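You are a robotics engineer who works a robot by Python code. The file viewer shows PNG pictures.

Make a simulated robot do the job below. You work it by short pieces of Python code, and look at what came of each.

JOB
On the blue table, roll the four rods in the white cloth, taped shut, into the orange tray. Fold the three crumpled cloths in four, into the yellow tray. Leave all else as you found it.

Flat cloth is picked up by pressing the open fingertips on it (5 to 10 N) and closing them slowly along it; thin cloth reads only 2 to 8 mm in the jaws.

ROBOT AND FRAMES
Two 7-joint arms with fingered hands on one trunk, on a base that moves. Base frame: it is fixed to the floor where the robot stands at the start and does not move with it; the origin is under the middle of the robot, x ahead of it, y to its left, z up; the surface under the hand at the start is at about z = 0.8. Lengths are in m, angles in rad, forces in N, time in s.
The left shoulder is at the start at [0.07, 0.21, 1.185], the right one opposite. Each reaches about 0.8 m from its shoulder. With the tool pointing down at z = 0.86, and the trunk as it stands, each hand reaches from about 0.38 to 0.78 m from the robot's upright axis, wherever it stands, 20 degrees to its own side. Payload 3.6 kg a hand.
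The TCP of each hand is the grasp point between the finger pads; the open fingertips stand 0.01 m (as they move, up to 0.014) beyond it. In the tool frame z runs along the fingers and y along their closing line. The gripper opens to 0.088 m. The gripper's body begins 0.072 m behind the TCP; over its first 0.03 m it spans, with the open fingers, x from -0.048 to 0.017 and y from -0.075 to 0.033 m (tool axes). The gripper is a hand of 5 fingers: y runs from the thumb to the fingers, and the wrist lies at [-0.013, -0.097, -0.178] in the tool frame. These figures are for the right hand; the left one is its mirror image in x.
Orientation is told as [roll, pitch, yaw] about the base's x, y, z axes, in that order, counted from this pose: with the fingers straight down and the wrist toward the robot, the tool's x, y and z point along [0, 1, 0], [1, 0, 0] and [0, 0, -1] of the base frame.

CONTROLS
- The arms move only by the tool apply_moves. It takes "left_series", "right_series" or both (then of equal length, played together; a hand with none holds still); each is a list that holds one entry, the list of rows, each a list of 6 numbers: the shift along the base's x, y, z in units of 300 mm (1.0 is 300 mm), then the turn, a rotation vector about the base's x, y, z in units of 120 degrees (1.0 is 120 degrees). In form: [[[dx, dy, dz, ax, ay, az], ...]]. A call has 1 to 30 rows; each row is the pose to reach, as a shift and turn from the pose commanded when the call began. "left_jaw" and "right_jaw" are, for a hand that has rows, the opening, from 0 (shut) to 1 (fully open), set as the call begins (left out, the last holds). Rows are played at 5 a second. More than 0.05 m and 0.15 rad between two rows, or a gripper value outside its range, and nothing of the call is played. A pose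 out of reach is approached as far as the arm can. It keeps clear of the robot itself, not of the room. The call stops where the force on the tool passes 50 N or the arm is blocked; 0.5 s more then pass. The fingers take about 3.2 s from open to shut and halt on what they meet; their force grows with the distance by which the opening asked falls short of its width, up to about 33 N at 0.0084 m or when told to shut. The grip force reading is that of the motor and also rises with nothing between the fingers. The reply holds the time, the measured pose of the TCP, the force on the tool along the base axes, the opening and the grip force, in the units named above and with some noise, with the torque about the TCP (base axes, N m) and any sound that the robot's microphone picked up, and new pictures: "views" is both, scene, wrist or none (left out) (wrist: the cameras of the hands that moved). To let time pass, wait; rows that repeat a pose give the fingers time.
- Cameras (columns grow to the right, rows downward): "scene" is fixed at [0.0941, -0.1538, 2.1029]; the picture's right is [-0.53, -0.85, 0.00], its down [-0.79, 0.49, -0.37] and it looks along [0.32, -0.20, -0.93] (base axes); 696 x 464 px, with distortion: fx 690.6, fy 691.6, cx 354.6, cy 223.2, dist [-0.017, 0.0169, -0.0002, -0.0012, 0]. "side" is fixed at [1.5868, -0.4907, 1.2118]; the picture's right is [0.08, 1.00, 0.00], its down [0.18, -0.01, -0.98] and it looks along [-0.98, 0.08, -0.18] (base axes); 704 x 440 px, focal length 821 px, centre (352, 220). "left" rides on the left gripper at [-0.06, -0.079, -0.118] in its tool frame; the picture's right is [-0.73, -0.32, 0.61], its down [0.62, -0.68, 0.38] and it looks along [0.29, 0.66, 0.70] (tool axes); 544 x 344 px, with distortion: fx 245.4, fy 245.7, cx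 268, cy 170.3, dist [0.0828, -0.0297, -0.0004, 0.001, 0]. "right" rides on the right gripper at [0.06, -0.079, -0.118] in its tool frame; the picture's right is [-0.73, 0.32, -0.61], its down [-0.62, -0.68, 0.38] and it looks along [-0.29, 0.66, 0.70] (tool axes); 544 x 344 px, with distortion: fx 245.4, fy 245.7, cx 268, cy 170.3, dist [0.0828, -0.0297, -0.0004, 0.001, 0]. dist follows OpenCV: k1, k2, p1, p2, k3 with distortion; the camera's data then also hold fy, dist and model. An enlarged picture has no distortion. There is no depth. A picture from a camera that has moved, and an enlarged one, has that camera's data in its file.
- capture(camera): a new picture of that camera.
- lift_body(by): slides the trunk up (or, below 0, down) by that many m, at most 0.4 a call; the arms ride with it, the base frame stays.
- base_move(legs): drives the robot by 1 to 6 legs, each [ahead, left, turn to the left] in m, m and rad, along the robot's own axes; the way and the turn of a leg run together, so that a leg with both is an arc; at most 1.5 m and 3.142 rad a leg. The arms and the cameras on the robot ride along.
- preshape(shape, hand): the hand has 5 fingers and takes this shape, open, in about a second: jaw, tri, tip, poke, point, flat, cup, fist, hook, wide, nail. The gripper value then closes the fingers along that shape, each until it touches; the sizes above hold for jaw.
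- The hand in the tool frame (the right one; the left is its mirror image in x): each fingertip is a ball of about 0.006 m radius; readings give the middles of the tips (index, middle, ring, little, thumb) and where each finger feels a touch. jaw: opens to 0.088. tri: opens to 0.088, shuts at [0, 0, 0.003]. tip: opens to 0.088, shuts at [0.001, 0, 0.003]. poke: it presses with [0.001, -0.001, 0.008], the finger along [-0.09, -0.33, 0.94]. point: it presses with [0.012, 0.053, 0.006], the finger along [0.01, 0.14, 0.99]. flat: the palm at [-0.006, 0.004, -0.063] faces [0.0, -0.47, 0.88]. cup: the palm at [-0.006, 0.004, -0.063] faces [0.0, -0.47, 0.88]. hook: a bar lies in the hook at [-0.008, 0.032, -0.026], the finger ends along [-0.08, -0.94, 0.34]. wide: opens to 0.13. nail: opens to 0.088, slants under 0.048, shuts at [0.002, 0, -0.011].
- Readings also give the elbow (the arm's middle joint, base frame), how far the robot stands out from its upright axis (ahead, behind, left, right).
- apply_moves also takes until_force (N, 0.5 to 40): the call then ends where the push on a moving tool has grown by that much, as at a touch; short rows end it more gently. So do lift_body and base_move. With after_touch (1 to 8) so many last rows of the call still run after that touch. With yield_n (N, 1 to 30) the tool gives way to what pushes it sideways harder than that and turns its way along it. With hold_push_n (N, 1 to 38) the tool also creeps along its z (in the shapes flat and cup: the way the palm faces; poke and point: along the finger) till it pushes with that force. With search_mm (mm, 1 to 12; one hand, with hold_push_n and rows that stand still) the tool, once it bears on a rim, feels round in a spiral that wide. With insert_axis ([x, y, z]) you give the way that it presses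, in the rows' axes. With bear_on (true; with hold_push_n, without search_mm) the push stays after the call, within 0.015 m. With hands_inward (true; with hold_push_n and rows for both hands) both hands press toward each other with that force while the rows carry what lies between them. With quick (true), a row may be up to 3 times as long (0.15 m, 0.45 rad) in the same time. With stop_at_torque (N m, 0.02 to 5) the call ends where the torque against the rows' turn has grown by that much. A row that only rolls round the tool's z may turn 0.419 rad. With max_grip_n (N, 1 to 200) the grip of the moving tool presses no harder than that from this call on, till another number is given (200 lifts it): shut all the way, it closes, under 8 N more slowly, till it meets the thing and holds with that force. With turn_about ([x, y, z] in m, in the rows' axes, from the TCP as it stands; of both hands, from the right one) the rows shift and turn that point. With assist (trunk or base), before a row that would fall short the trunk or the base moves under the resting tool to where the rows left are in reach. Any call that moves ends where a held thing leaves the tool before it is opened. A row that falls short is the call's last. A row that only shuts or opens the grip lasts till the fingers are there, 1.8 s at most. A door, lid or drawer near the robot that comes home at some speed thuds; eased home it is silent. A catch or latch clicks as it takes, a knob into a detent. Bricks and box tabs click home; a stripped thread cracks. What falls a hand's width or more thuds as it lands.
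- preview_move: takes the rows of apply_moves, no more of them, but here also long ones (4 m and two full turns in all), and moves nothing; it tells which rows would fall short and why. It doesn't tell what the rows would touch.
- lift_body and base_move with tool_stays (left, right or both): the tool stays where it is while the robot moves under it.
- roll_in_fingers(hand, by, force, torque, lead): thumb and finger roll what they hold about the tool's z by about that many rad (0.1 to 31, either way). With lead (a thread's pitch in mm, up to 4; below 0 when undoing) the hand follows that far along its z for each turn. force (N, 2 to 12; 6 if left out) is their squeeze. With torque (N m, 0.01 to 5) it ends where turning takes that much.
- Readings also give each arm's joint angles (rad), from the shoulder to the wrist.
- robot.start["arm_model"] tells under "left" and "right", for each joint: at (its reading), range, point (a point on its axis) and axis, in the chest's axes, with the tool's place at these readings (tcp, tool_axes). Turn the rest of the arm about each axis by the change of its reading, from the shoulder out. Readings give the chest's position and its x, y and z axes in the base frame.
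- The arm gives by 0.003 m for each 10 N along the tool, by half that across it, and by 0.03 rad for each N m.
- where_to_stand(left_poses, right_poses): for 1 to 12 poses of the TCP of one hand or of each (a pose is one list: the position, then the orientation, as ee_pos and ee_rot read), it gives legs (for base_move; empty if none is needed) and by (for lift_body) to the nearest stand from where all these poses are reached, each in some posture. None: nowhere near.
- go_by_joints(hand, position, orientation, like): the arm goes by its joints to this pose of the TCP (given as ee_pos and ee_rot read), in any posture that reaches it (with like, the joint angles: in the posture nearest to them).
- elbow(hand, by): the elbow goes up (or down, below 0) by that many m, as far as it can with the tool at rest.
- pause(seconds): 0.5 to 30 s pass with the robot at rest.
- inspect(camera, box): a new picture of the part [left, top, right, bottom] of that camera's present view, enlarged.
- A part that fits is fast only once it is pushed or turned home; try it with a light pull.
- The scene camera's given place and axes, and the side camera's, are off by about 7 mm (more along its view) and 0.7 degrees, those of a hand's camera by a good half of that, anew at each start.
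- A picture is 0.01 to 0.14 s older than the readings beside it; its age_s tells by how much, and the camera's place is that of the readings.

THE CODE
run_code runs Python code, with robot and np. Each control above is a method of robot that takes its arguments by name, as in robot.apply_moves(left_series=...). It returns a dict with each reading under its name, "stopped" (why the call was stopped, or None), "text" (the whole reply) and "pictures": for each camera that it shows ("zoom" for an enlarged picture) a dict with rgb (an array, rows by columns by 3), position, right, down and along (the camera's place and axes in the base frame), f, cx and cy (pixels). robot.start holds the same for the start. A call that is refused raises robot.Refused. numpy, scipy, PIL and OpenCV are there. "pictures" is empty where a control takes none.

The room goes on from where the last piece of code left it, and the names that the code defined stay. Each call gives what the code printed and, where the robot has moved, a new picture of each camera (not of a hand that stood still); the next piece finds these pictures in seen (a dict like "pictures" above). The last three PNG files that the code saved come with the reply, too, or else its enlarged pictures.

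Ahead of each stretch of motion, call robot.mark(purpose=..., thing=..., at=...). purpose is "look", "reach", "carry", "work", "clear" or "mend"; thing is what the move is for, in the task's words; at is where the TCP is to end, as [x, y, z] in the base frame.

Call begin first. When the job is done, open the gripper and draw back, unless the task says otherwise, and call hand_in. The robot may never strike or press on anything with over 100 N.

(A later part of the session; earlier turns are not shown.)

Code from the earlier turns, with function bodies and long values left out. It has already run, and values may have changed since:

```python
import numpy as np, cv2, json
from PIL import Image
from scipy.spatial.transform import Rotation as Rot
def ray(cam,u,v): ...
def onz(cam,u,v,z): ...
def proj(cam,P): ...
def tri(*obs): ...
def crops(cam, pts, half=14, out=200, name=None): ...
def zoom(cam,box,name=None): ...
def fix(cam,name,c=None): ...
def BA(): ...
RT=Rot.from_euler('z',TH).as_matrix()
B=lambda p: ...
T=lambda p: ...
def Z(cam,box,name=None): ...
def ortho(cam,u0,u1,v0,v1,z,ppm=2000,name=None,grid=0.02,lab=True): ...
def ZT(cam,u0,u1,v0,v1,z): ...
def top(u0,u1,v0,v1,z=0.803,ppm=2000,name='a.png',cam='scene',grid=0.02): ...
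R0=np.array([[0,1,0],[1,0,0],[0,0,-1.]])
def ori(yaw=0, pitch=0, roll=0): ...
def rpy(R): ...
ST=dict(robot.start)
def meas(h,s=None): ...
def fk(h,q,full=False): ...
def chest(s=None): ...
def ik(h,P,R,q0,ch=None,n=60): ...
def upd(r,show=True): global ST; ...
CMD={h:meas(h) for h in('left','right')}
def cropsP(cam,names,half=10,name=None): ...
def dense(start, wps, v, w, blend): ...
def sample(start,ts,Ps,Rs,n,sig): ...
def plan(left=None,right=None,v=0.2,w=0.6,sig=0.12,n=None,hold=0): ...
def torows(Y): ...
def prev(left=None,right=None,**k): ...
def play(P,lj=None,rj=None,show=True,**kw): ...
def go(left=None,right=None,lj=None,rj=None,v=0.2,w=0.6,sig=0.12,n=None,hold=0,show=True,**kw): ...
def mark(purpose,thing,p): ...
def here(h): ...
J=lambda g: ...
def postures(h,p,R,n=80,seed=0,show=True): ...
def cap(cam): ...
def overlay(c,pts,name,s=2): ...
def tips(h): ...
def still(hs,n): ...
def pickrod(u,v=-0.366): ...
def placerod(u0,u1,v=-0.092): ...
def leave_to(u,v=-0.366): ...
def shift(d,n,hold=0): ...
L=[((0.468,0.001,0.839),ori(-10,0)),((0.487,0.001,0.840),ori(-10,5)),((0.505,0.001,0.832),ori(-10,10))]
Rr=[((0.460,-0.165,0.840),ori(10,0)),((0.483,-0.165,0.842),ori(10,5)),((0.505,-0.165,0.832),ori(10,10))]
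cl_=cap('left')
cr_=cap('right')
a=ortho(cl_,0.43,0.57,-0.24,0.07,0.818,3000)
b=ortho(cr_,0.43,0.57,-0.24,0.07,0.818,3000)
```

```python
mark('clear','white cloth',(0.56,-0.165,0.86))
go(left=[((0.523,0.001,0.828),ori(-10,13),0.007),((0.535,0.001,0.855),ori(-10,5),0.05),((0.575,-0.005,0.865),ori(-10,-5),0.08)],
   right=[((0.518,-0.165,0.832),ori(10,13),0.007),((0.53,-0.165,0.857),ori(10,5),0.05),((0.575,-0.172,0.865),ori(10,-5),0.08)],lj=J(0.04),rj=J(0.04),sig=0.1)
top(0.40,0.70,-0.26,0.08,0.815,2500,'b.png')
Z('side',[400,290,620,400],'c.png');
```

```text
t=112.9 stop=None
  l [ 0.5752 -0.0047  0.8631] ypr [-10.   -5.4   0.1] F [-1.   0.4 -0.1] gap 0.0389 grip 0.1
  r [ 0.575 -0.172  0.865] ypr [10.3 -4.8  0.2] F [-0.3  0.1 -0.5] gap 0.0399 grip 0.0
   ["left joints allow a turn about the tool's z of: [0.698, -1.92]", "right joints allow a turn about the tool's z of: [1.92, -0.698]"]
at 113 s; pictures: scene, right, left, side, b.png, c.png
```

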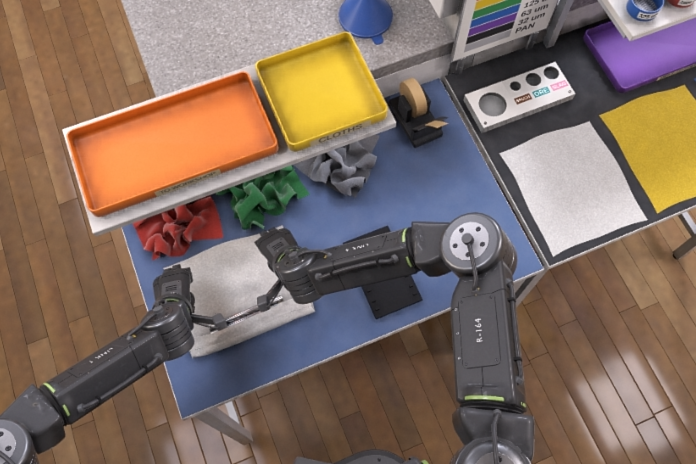

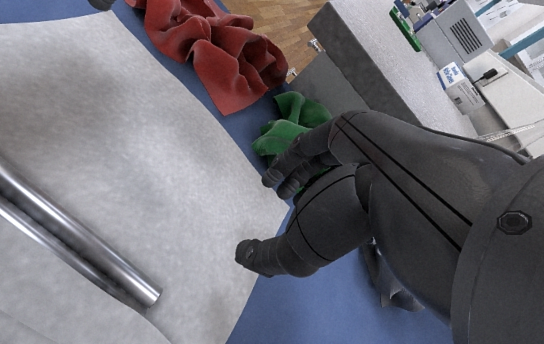

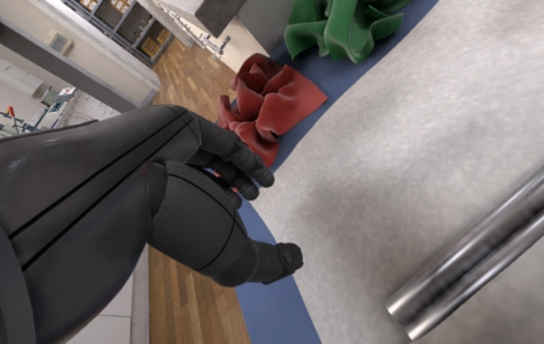

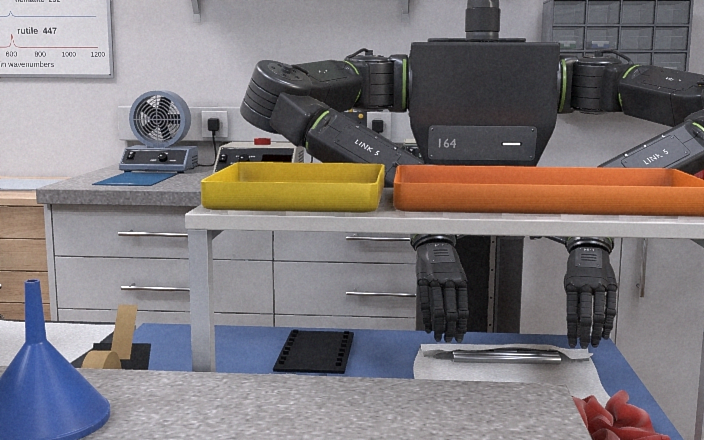

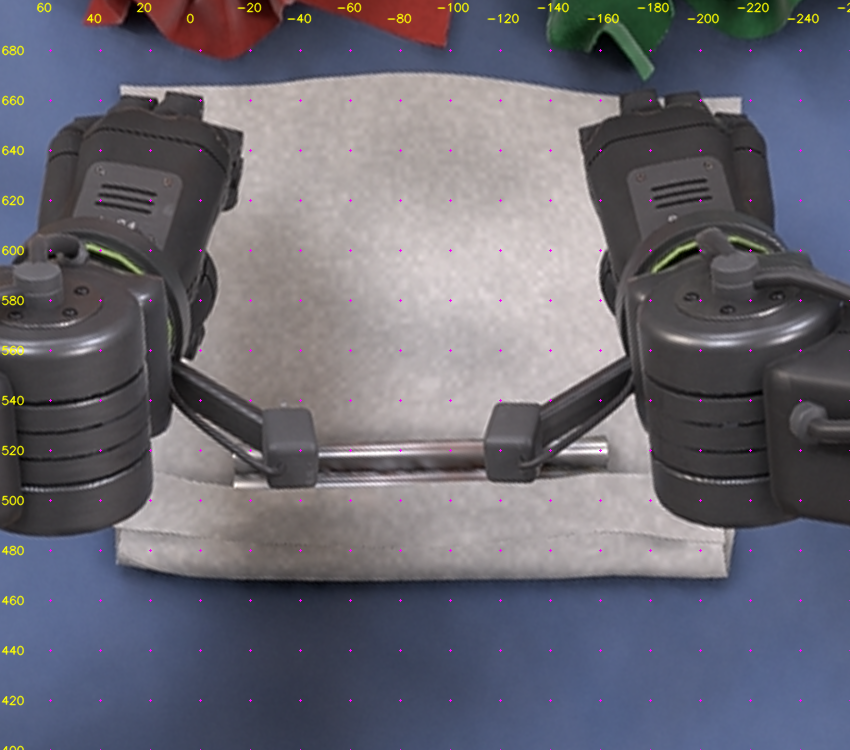

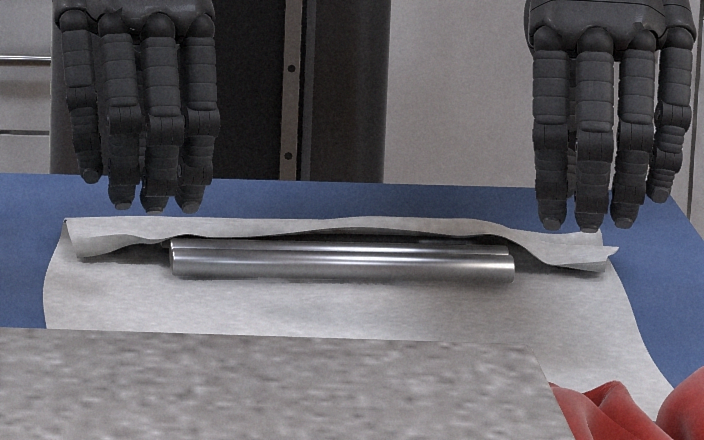

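```python
def ori2(yaw,fwd=0,pitch=0,side=0):  # lean: fwd>0 fingers point ahead (about the table's v); pitch<0 lowers the thumb
    return RT@Rot.from_euler('yx',[-fwd,side],degrees=True).as_matrix()@Rot.from_euler('xyz',[0,pitch,yaw],degrees=True).as_matrix()@R0
def boxdist(p,lo,hi):
    d=np.maximum(np.maximum(np.array(lo)-p,p-np.array(hi)),0);return np.linalg.norm(d)
SHELF=([0.657,-0.45,1.05],[0.864,0.085,1.072]);TRAYS=([0.668,-0.44,1.07],[0.847,0.07,1.102])
HS=[((-0.013,-0.097,-0.178),0.05),((-0.013,-0.063,-0.134),0.035),((-0.013,-0.03,-0.09),0.036),((-0.013,0.005,-0.06),0.036),((0.06,-0.079,-0.118),0.02),((-0.012,0.04,-0.025),0.028)]
def clear(P,verbose=True,boxes=(SHELF,TRAYS)):
    res={}
    for h,Y in P.items():
        q=np.array(ST[h+'_joint angles']);sg=np.array([1 if h=='right' else -1,1,1]);best=(9,);worst=0;spheres=[]
        for i,y in enumerate(Y):
            p=CMD[h][0]+y[:3];R=Rot.from_rotvec(y[3:]).as_matrix()@CMD[h][1]
            q,e,pts=ik(h,p,R,q,n=25);worst=max(worst,e)
            S=[(T(p+R@(np.array(c)*sg)),r) for c,r in HS];wv=S[0][0];el=T(pts[3])
            S+=[(wv+(el-wv)*t,0.05) for t in(.2,.4,.6,.8,1)];spheres.append(S)
            for j,(c,r) in enumerate(S):
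                d=min(boxdist(c,*b) for b in boxes)-r
                if d<best[0]:best=(round(d,3),i,j)
        res[h]=spheres
        if verbose:print(h,'shelf clearance',best,'ik err',round(worst,4),'q',q.round(2),'elbow',el)
    if len(res)==2:
        d=min((np.linalg.norm(a-b)-ra-rb,i) for i,(A,Bb) in enumerate(zip(res['left'],res['right'])) for a,ra in A for b,rb in Bb);print('hands apart',round(d[0],3),d[1])
c=cap('right');a=ortho(c,0.60,0.72,-0.24,0.07,0.8025,3000);c=cap('left');b=ortho(c,0.60,0.72,-0.24,0.07,0.8025,3000)
Image.fromarray(np.vstack([a,b])).save('a.png')
L=[((0.62,0.003,0.845),ori2(-70,12,-4)),((0.658,0.003,0.822),ori2(-88,12,-4))]
Rr=[((0.62,-0.186,0.845),ori2(70,12,-4)),((0.654,-0.186,0.822),ori2(88,12,-4))]
prev(left=L,right=Rr);clear(plan(left=L,right=Rr))
```

```text
every row is in reach
left fingertips at the last pose, as now bent (base frame): [[0.642, -0.129, 0.817], [0.656, -0.131, 0.821], [0.669, -0.132, 0.827], [0.678, -0.135, 0.84], [0.654, -0.077, 0.816]]
right fingertips at the last pose, as now bent (base frame): [[0.616, -0.263, 0.82], [0.629, -0.265, 0.823], [0.642, -0.267, 0.829], [0.653, -0.269, 0.841], [0.611, -0.316, 0.818]]
left shelf clearance (np.float64(0.02), 13, 0) ik err 0.0002 q [ 1.5   0.18 -2.57  0.65  0.25  0.82  1.12] elbow [0.3815 0.1504 1.1388]
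right shelf clearance (np.float64(0.016), 13, 0) ik err 0.0002 q [ 1.51  0.17 -2.57  0.7   0.26  0.77  1.12] elbow [ 0.383  -0.3443  1.1444]
hands apart 0.045 0
at 113 s; pictures: scene, side, a.png
```

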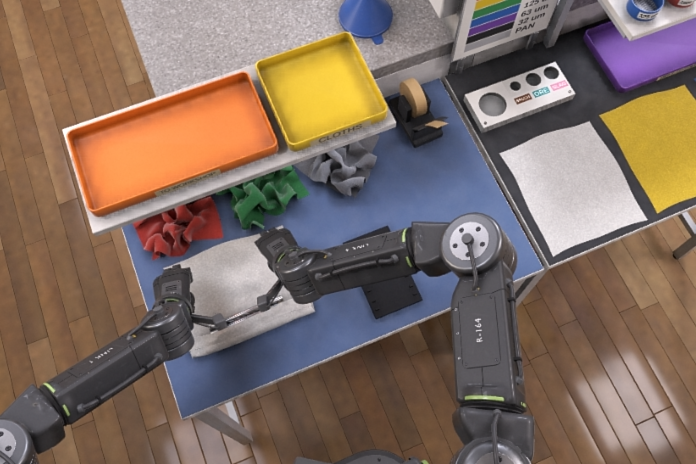

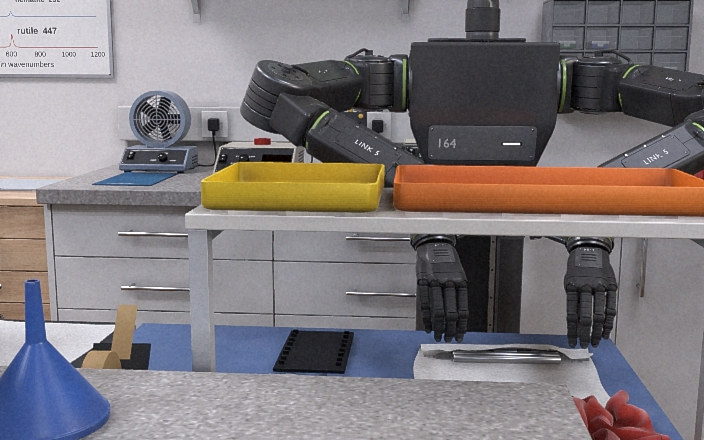

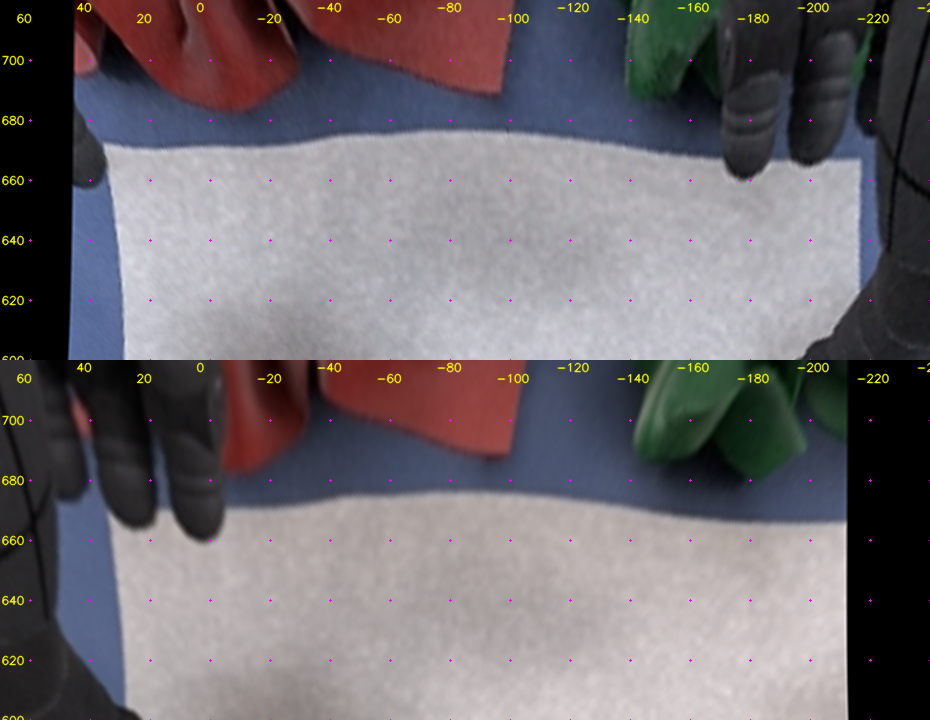

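```python
mark('reach','white cloth',(0.655,-0.185,0.811))
L=[((0.62,0.001,0.842),ori2(-68,10,-3)),((0.660,0.001,0.821),ori2(-88,9,-3))]
Rr=[((0.62,-0.185,0.842),ori2(68,10,-3)),((0.655,-0.185,0.821),ori2(88,9,-3))]
clear(plan(left=L,right=Rr))
go(left=L,right=Rr,v=0.08,w=0.62)
print([T(p) for p in tips('left')],[T(p) for p in tips('right')]);print(T(ST['left_elbow']),T(ST['right_elbow']))
Z('side',[380,200,660,420],'c.png');
```

```text
left shelf clearance (np.float64(0.013), 13, 0) ik err 0.0002 q [ 1.44  0.12 -2.57  0.48  0.2   0.93  1.22] elbow [0.3799 0.1332 1.1209]
right shelf clearance (np.float64(0.01), 13, 0) ik err 0.0002 q [ 1.47  0.12 -2.57  0.57  0.21  0.87  1.22] elbow [ 0.382  -0.3309  1.1309]
hands apart 0.045 0
t=116.7 stop=None
  l [0.6628 0.001  0.8183] ypr [-88.4  -3.7   8.9] F [-0.4 -0.3 -0.1] gap 0.0389 grip 0.0
  r [ 0.6557 -0.1853  0.821 ] ypr [88.3 -3.2 -8.6] F [-0.4  0.7  0.3] gap 0.0399 grip 0.2
   ["left joints allow a turn about the tool's z of: [0.0, -2.967]", "right joints allow a turn about the tool's z of: [2.967, 0.0]"]
[array([ 0.6593, -0.025 ,  0.8151]), array([ 0.6727, -0.0251,  0.8185]), array([ 0.6866, -0.0239,  0.824 ]), array([ 0.6965, -0.0254,  0.8355]), array([0.662 , 0.0275, 0.8145])] [array([ 0.6527, -0.1589,  0.8185]), array([ 0.666 , -0.1587,  0.8213]), array([ 0.6797, -0.1597,  0.8261]), array([ 0.6907, -0.1597,  0.8377]), array([ 0.6551, -0.2122,  0.8176])]
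[0.3765 0.1327 1.116 ] [ 0.3799 -0.339   1.133 ]
at 117 s; pictures: scene, right, left, side, c.png
```

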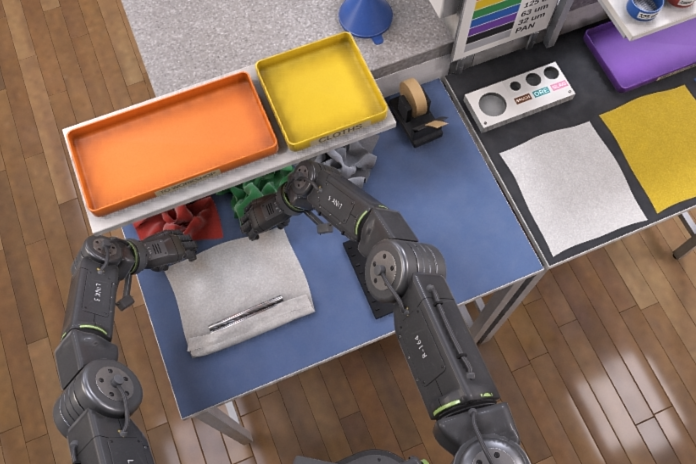

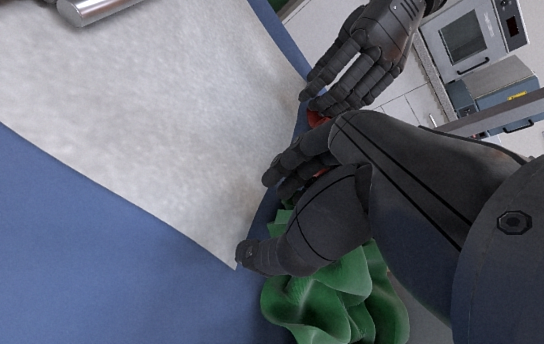

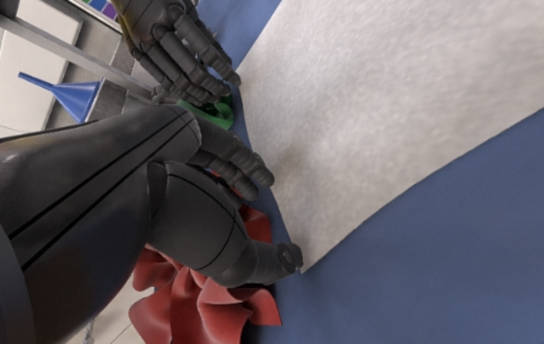

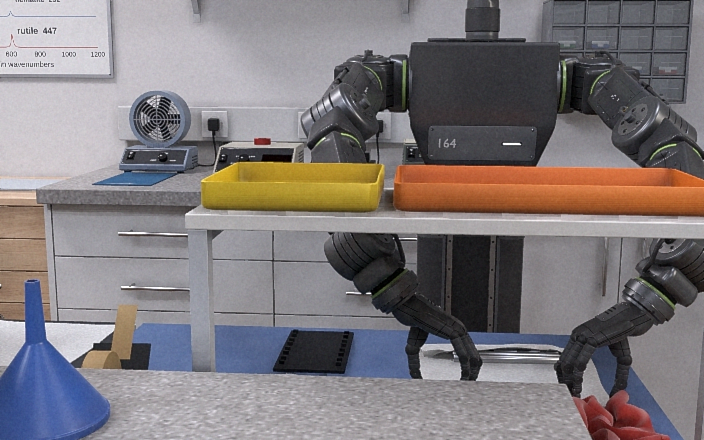

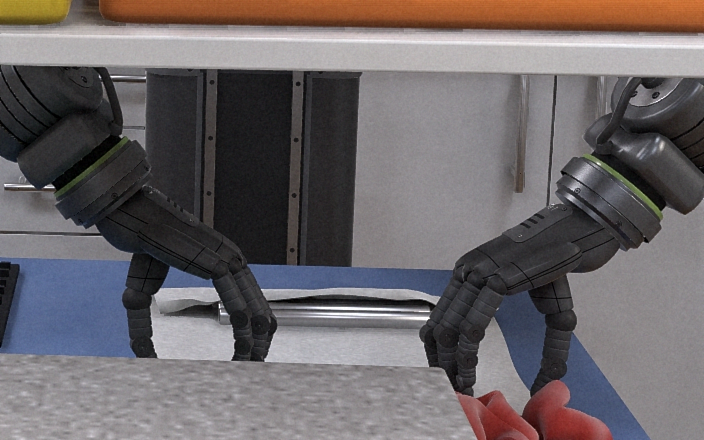

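```python
go(left=[((0.6555,0.001,0.8145),None,0.025)],right=[((0.653,-0.185,0.812),None,0.025)],sig=0.06,show=False)
r=play(still(['left','right'],3),hold_push_n=8)
def hdir(h):
    y=CMD[h][1][:,1].copy();y[2]=0;return y/np.linalg.norm(y)
r=play({'left':shift(hdir('left')*0.018,9,2),'right':shift(hdir('right')*0.018,9,2)},lj=0,rj=0,hold_push_n=8,max_grip_n=7.5)
print(ST['left_fingertips'],ST['right_fingertips'])
Z('right',[170,130,350,320],'a.png');Z('left',[190,130,370,320],'b.png');
```

```text
t=119.3 stop=None
  l [0.6552 0.0003 0.8114] ypr [-88.4  -3.5   9.1] F [0.7 0.8 6.5] gap 0.0410 grip 0.1
  r [ 0.6534 -0.1848  0.8115] ypr [88.2 -3.  -8.7] F [-1.2 -0.1  7.5] gap 0.0401 grip 0.0
   ["left joints allow a turn about the tool's z of: [0.0, -2.967]", "right joints allow a turn about the tool's z of: [2.967, 0.0]", 'left_touch: [-, -, -, -, [-0.0024, -0.0307, 0.009]]', 'right_touch: [-, -, -, -, [0.0034, -0.0311, 0.0093]]']
t=122.1 stop=None
  l [ 0.6563 -0.0165  0.8106] ypr [-88.3  -3.5   9. ] F [-1.3  3.3  7.2] gap 0.0007 grip 7.2
  r [ 0.6543 -0.1672  0.8101] ypr [88.8 -3.1 -8.9] F [-0.7 -2.   3.8] gap 0.0000 grip 7.8
   ["left joints allow a turn about the tool's z of: [0.0, -2.967]", "right joints allow a turn about the tool's z of: [2.793, 0.0]", 'left_touch: [-, -, -, -, [-0.0026, -0.0171, 0.0088]]']
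[[-0.0042, -0.0038, 0.0004], [0.0087, -0.0031, 0.0022], [0.0228, -0.0007, 0.0003], [0.036, 0.0006, -0.0101], [0.0007, -0.0151, 0.002]] [[0.0041, -0.0058, 0.0], [-0.0081, -0.0052, 0.0013], [-0.0236, -0.0013, 0.0002], [-0.0355, -0.0004, -0.0102], [-0.0006, -0.0125, 0.001]]
at 122 s; pictures: scene, right, left, side, a.png, b.png
```

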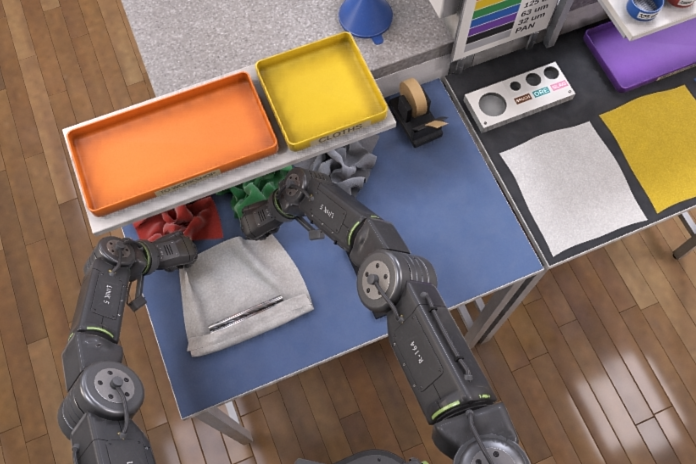

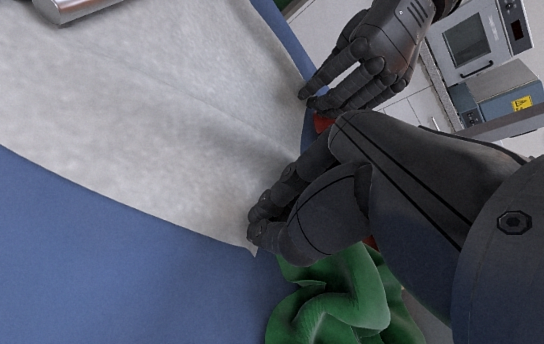

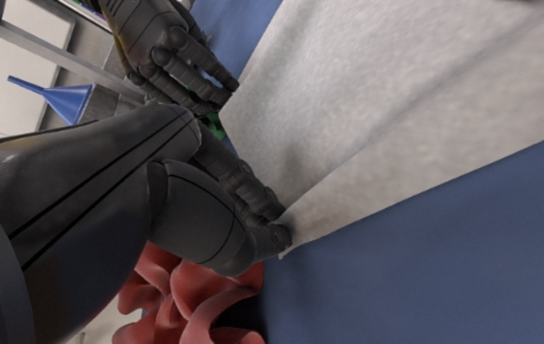

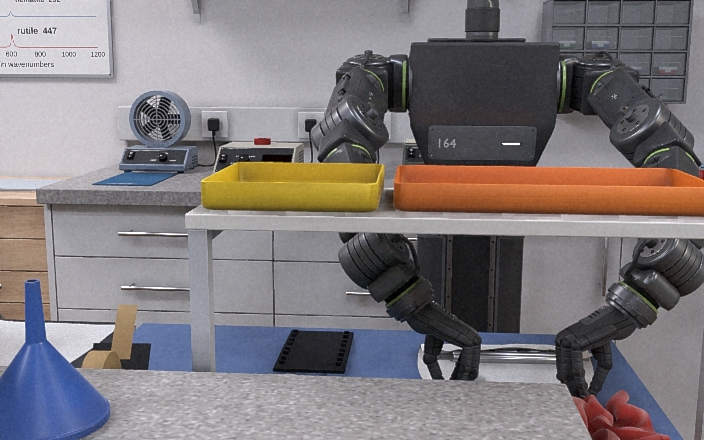

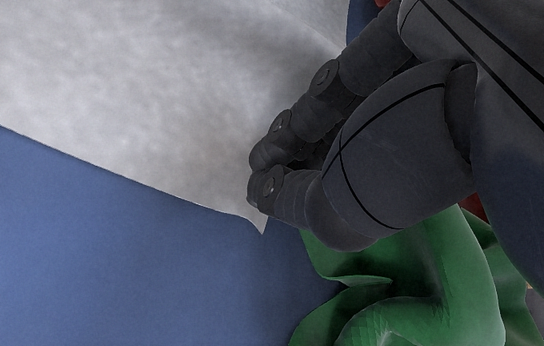

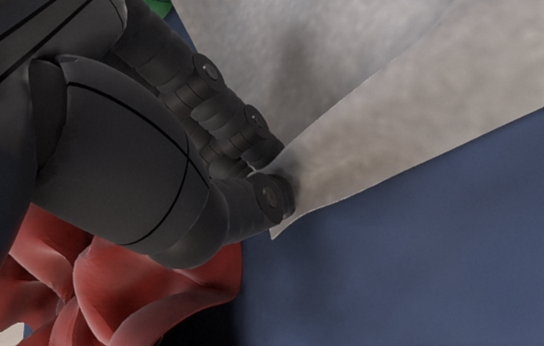

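```python
mark('work','white cloth',(0.41,-0.167,0.815))
pl=here('left');pr=here('right')
go(left=[(pl+[-0.008,0,0.024],ori2(-86,11,-3),0.03)],right=[(pr+[-0.008,0,0.024],ori2(86,11,-3),0.03)],sig=0.1)
print(ST['left_fingertips'],ST['right_fingertips'])
Z('right',[170,130,350,320],'a.png');Z('left',[190,130,370,320],'b.png');Z('side',[400,290,620,400],'c.png');
```

```text
t=124.8 stop=None
  l [ 0.6493 -0.0174  0.8308] ypr [-86.7  -4.3  10.8] F [-0.2 -0.7 -0.3] gap 0.0000 grip 3.0
  r [ 0.6459 -0.1672  0.8323] ypr [ 86.8  -3.7 -10.6] F [-0.2  0.5  0. ] gap 0.0007 grip 7.5
   ["left joints allow a turn about the tool's z of: [0.175, -3.142]", "right joints allow a turn about the tool's z of: [3.142, -0.349]"]
[[-0.0049, -0.0024, 0.0021], [0.0092, -0.0027, 0.0033], [0.0228, -0.0007, 0.0003], [0.036, 0.0006, -0.0101], [0.0, -0.0143, 0.0023]] [[0.0053, -0.0005, 0.0024], [-0.0094, 0.0012, 0.0032], [-0.0224, 0.0036, 0.0008], [-0.0349, 0.0033, -0.01], [-0.0005, -0.0097, 0.0022]]
at 125 s; pictures: scene, right, left, side, a.png, b.png, c.png
```

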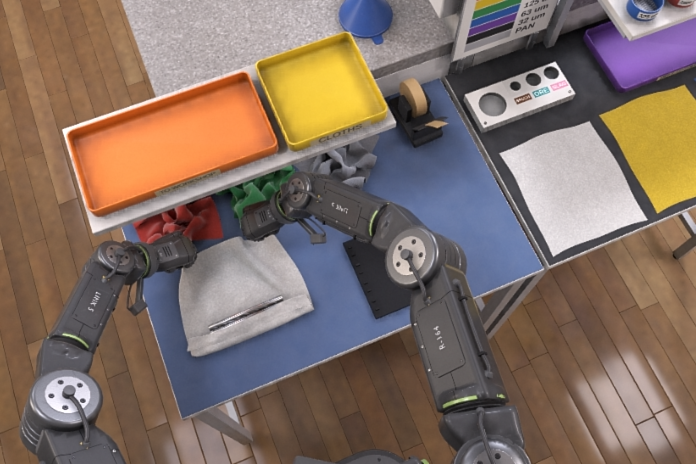

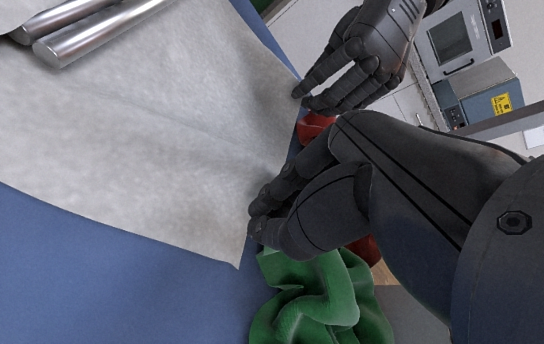

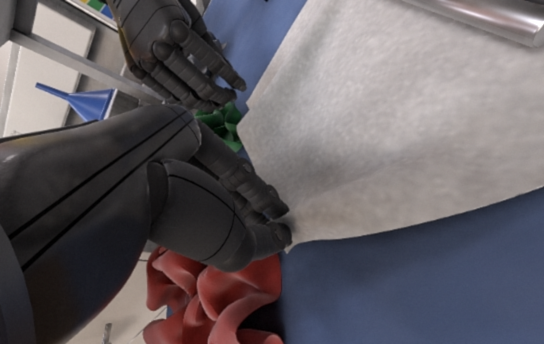

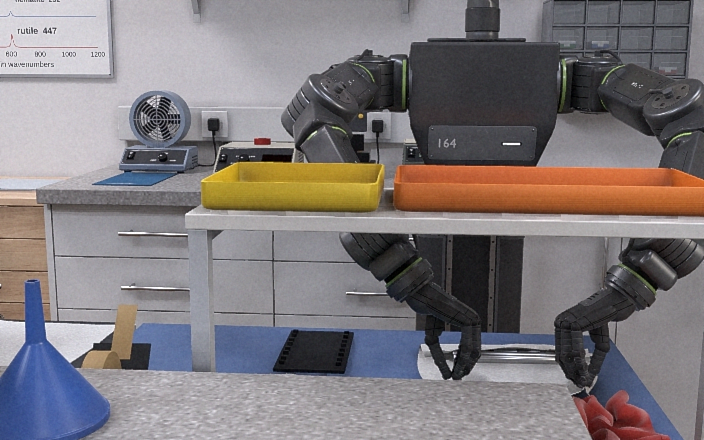

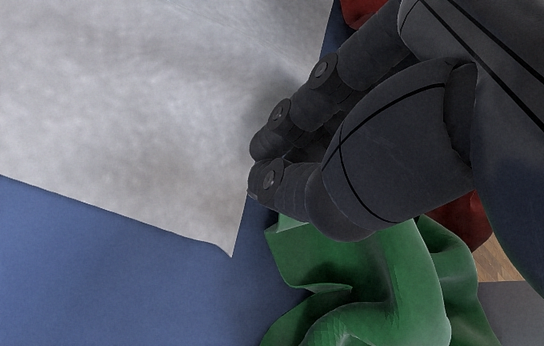

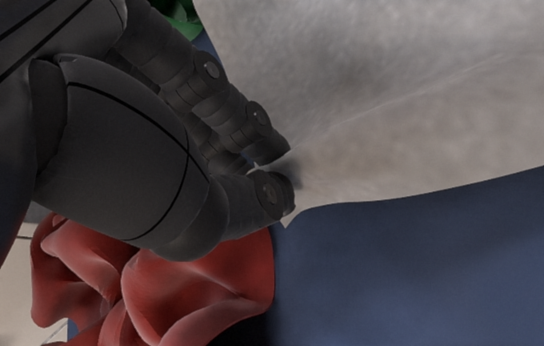

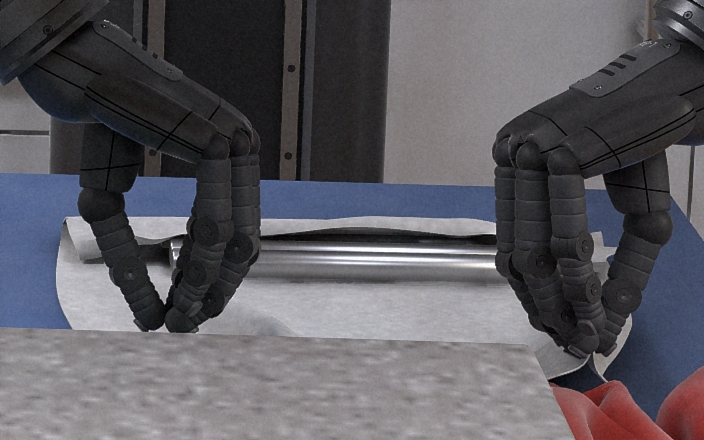

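```python
c=cap('right');a=ortho(c,0.56,0.70,-0.24,0.07,0.803,3000);c2=cap('left');b=ortho(c2,0.56,0.70,-0.24,0.07,0.803,3000)
Image.fromarray(np.vstack([a,b])).save('a.png')
top(0.44,0.72,-0.26,0.08,0.803,2500,'b.png')
Z('left',[200,30,330,200],'c.png');
```

```text
at 125 s; pictures: a.png, b.png, c.png
```

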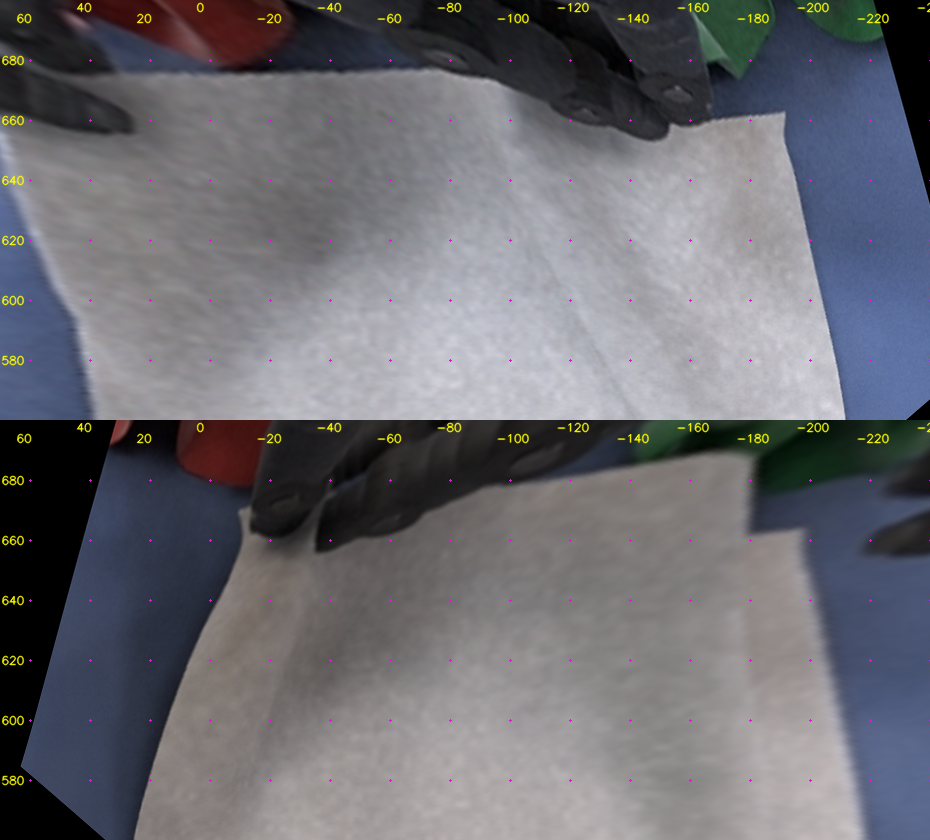

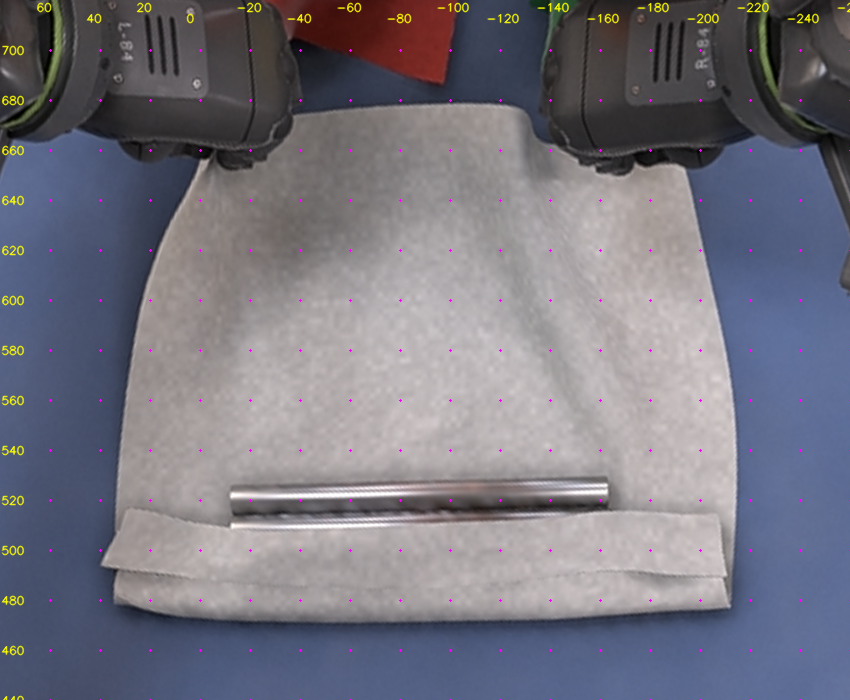

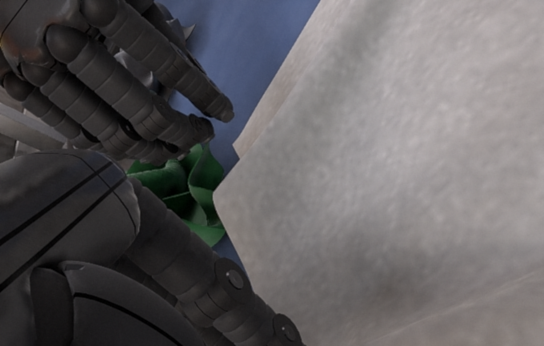

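```python
mark('mend','white cloth',(0.650,-0.155,0.811))
go(right=[((0.650,-0.160,0.826),ori2(88,7,-1),0.008)],rj=J(0.042),sig=0.08,show=False)
go(right=[((0.650,-0.160,0.8115),None,0.03)],sig=0.06,show=False)
r=play(still(['right'],3),hold_push_n=8)
print([T(p) for p in tips('right')])
Z('right',[170,130,350,320],'a.png')
r=play({'right':shift(hdir('right')*0.004,9,2)},rj=0,hold_push_n=8,max_grip_n=7.5)
print(ST['right_fingertips'])
Z('right',[170,130,350,320],'b.png');Z('left',[200,30,330,200],'c.png');
```

```text
t=129.1 stop=None
  l [ 0.6483 -0.0175  0.8318] ypr [-86.8  -4.3  10.9] F [-0.3 -0.8 -0.5] gap 0.0000 grip 3.4
  r [ 0.6506 -0.1592  0.8111] ypr [88.2 -1.  -6.9] F [-1.8  0.   8.6] gap 0.0420 grip 0.1
   ["right joints allow a turn about the tool's z of: [0.698, 0.0]", 'right_touch: [-, -, -, -, [0.0041, -0.0315, 0.0108]]']
[array([ 0.6463, -0.1323,  0.8076]), array([ 0.6611, -0.1329,  0.8097]), array([ 0.6746, -0.1336,  0.8143]), array([ 0.6867, -0.1316,  0.825 ]), array([ 0.6499, -0.1869,  0.8085])]
t=133.8 stop=None
  l [ 0.6485 -0.0179  0.8315] ypr [-86.8  -4.3  10.9] F [ 0.3 -0.9 -0.7] gap 0.0000 grip 3.7
  r [ 0.6513 -0.1557  0.8114] ypr [88.2 -1.3 -6.9] F [-0.7 -0.7  7.5] gap 0.0000 grip 7.2
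   ["right joints allow a turn about the tool's z of: [0.698, 0.0]", 'right_touch: [[0.008, 0.011, 0.0108], -, -, -, -]']
[[0.0047, 0.0101, 0.0038], [-0.0082, -0.0008, 0.0055], [-0.0231, -0.0021, 0.0011], [-0.0354, 0.0001, -0.0105], [0.0031, -0.002, 0.0023]]
at 134 s; pictures: scene, right, side, a.png, b.png, c.png
```

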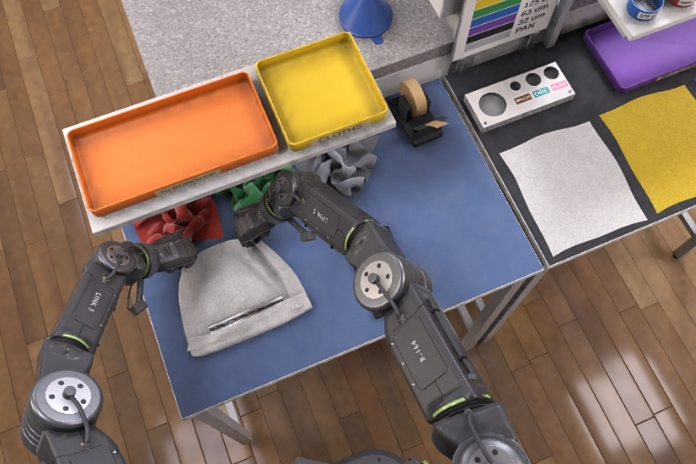

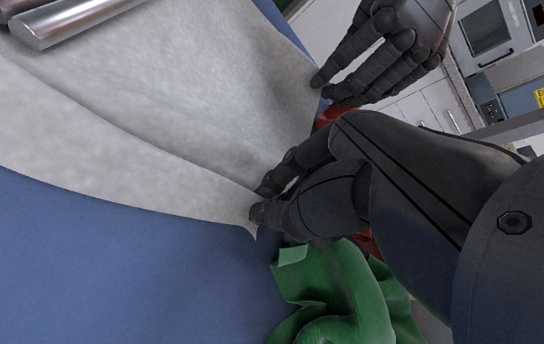

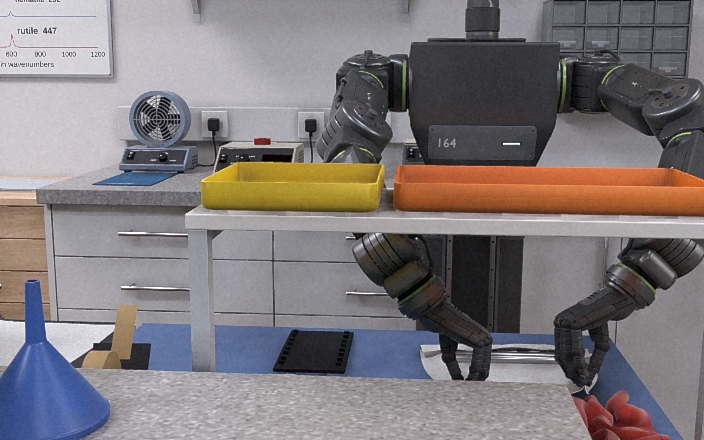

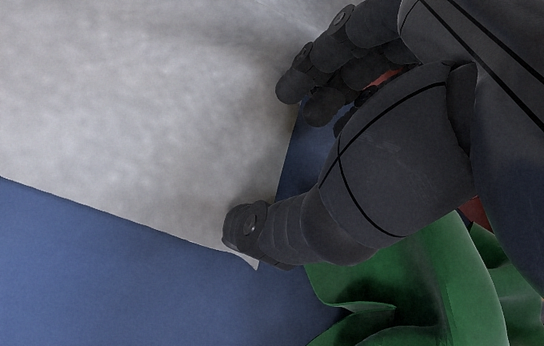

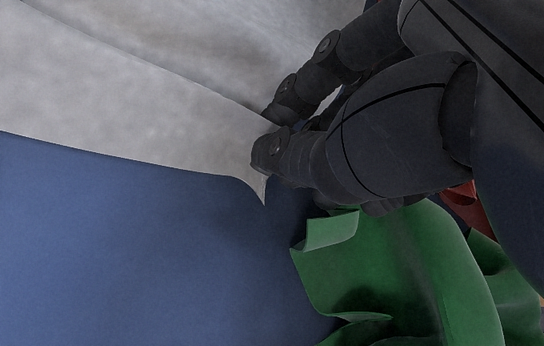

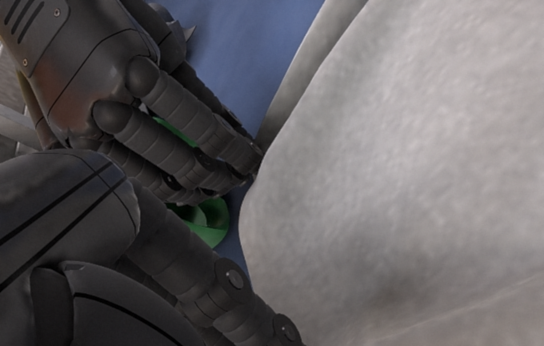

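```python
mark('work','white cloth',(0.41,-0.172,0.815))
go(right=[((0.645,-0.162,0.833),ori2(86,10,-2),0.03)],sig=0.1)
print(ST['right_fingertips'])
Z('right',[170,130,350,320],'a.png');Z('side',[400,290,620,400],'c.png');
```

```text
t=135.8 stop=None
  l [ 0.6491 -0.0177  0.8314] ypr [-86.8  -4.3  10.9] F [-0.1 -0.5 -1. ] gap 0.0000 grip 3.2
  r [ 0.6435 -0.1618  0.8292] ypr [86.6 -2.4 -9.6] F [-0.1  0.4 -0.1] gap 0.0000 grip 3.4
   ["right joints allow a turn about the tool's z of: [0.698, -0.175]"]
[[0.0047, 0.0101, 0.0038], [-0.0081, -0.0014, 0.0038], [-0.0231, -0.0021, 0.0011], [-0.0354, 0.0001, -0.0105], [0.0031, -0.002, 0.0023]]
at 136 s; pictures: scene, right, side, a.png, c.png
```

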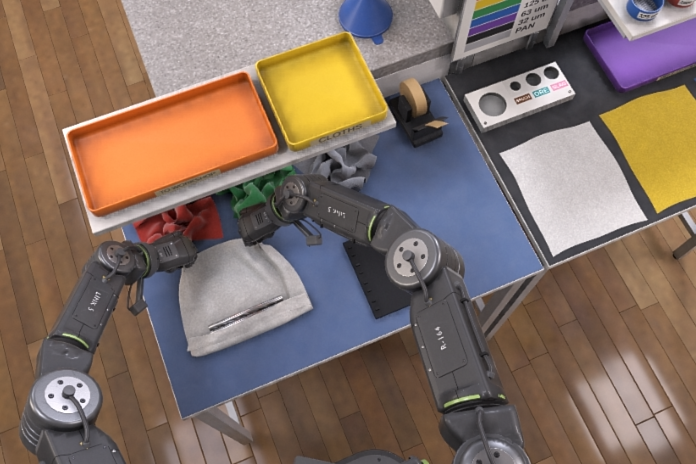

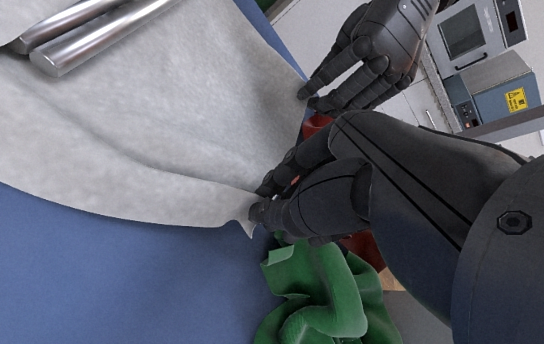

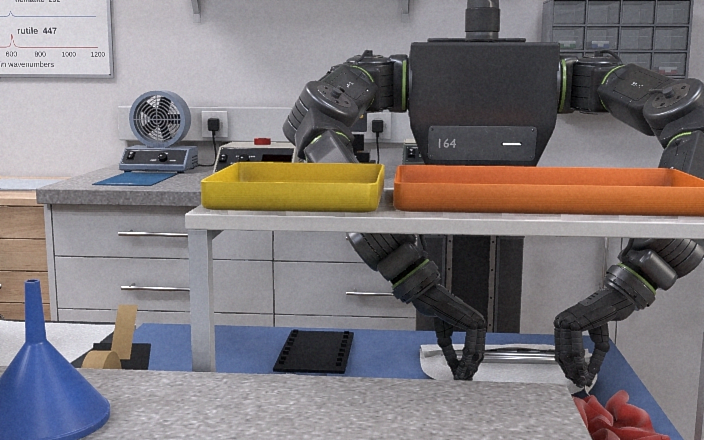

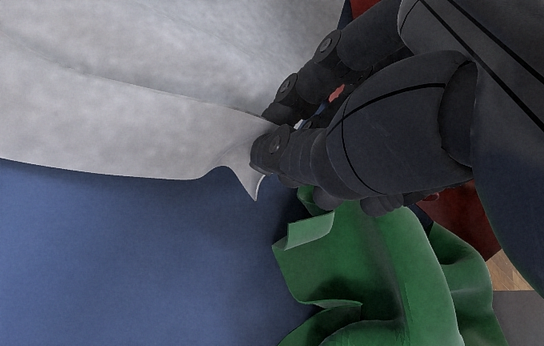

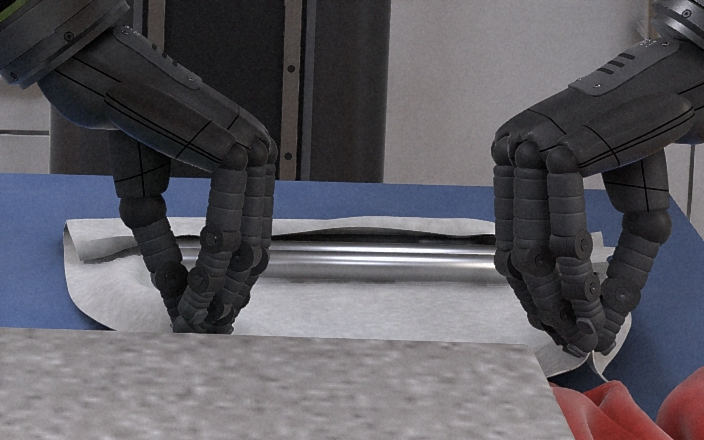

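```python
def invol(L,th,C=(0.519,0.810),r=0.008):
    t=np.radians(th);return C[0]+r*np.sin(t)+(L-r*t)*np.cos(t),C[1]-r*np.cos(t)+(L-r*t)*np.sin(t)+0.004
L=[];Rr=[]
for th in range(25,156,13):
    k=min(1,(th-10)/70);f=np.interp(th,[25,60,155],[14,14,0])
    u,z=invol(0.130,th);L.append(((u,-0.0175+0.007*k,z),ori2(-86+6*k,f,-3)))
    u,z=invol(0.124,th);Rr.append(((u,-0.162-0.013*k,z),ori2(86-6*k,f,-2)))
prev(left=L,right=Rr);clear(plan(left=L,right=Rr));print(L[-1][0],Rr[-1][0])
```

```text
every row is in reach
left fingertips at the last pose, as now bent (base frame): [[0.412, -0.077, 0.862], [0.426, -0.077, 0.861], [0.44, -0.079, 0.864], [0.453, -0.079, 0.874], [0.417, -0.066, 0.861]]
right fingertips at the last pose, as now bent (base frame): [[0.393, -0.231, 0.857], [0.403, -0.246, 0.857], [0.416, -0.251, 0.859], [0.428, -0.254, 0.87], [0.391, -0.243, 0.859]]
left shelf clearance (np.float64(0.007), 0, 0) ik err 0.0002 q [ 1.93  0.62 -2.57  2.01 -0.65  0.1   2.07] elbow [0.3316 0.2761 1.2534]
right shelf clearance (np.float64(0.008), 0, 0) ik err 0.0002 q [ 1.93  0.55 -2.57  1.99 -0.57  0.08  2.05] elbow [ 0.3429 -0.4549  1.2578]
hands apart 0.015 0
(np.float64(0.42417532188027496), -0.010500000000000002, np.float64(0.8670444969410105)) (np.float64(0.4296131686024949), -0.17500000000000002, np.float64(0.8645087873705664))
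at 136 s; pictures: scene, side
```

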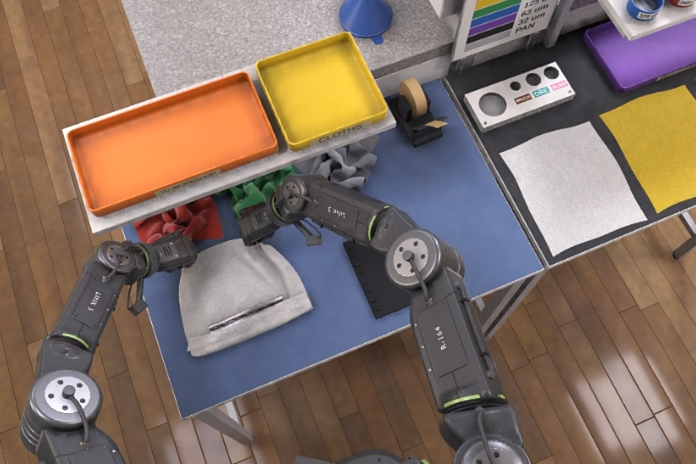

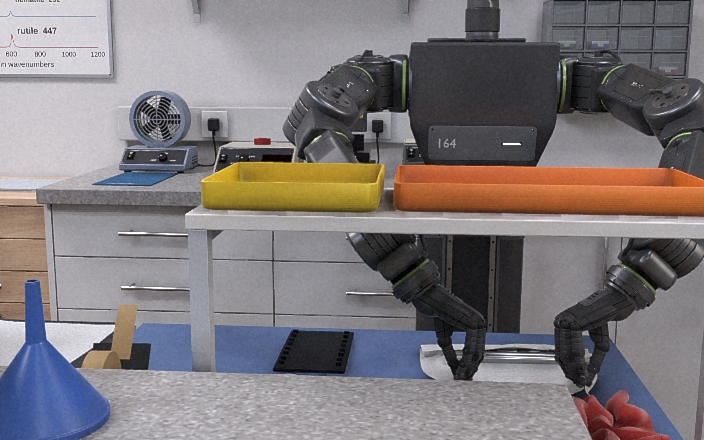

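```python
for W in(L,Rr):
    for i,d in enumerate([0.012,0.012,0.007,0.003]):
        p,R=W[i];W[i]=((p[0]-d,p[1],p[2]-d*0.6),R)
clear(plan(left=L,right=Rr))
go(left=L,right=Rr,v=0.09,sig=0.12)
Z('side',[400,260,620,400],'c.png');top(0.38,0.60,-0.26,0.08,0.815,2500,'b.png');
```

```text
left shelf clearance (np.float64(0.011), 0, 0) ik err 0.0002 q [ 1.93  0.62 -2.57  2.01 -0.65  0.1   2.07] elbow [0.3316 0.2761 1.2534]
right shelf clearance (np.float64(0.012), 0, 0) ik err 0.0002 q [ 1.93  0.55 -2.57  1.99 -0.57  0.08  2.04] elbow [ 0.3429 -0.4549  1.2578]
hands apart 0.015 0
t=140.6 stop=None
  l [ 0.4244 -0.0119  0.864 ] ypr [-80.1  -3.3   0. ] F [ 0.4 -0.7 -0.5] gap 0.0000 grip 3.5
  r [ 0.4285 -0.1745  0.8609] ypr [80.1 -1.9  0.4] F [-0.   0.3  0. ] gap 0.0000 grip 3.1
   ["left joints allow a turn about the tool's z of: [5.934, 0.0]", "right joints allow a turn about the tool's z of: [0.0, -6.109]"]
at 141 s; pictures: scene, right, left, side, c.png, b.png
```

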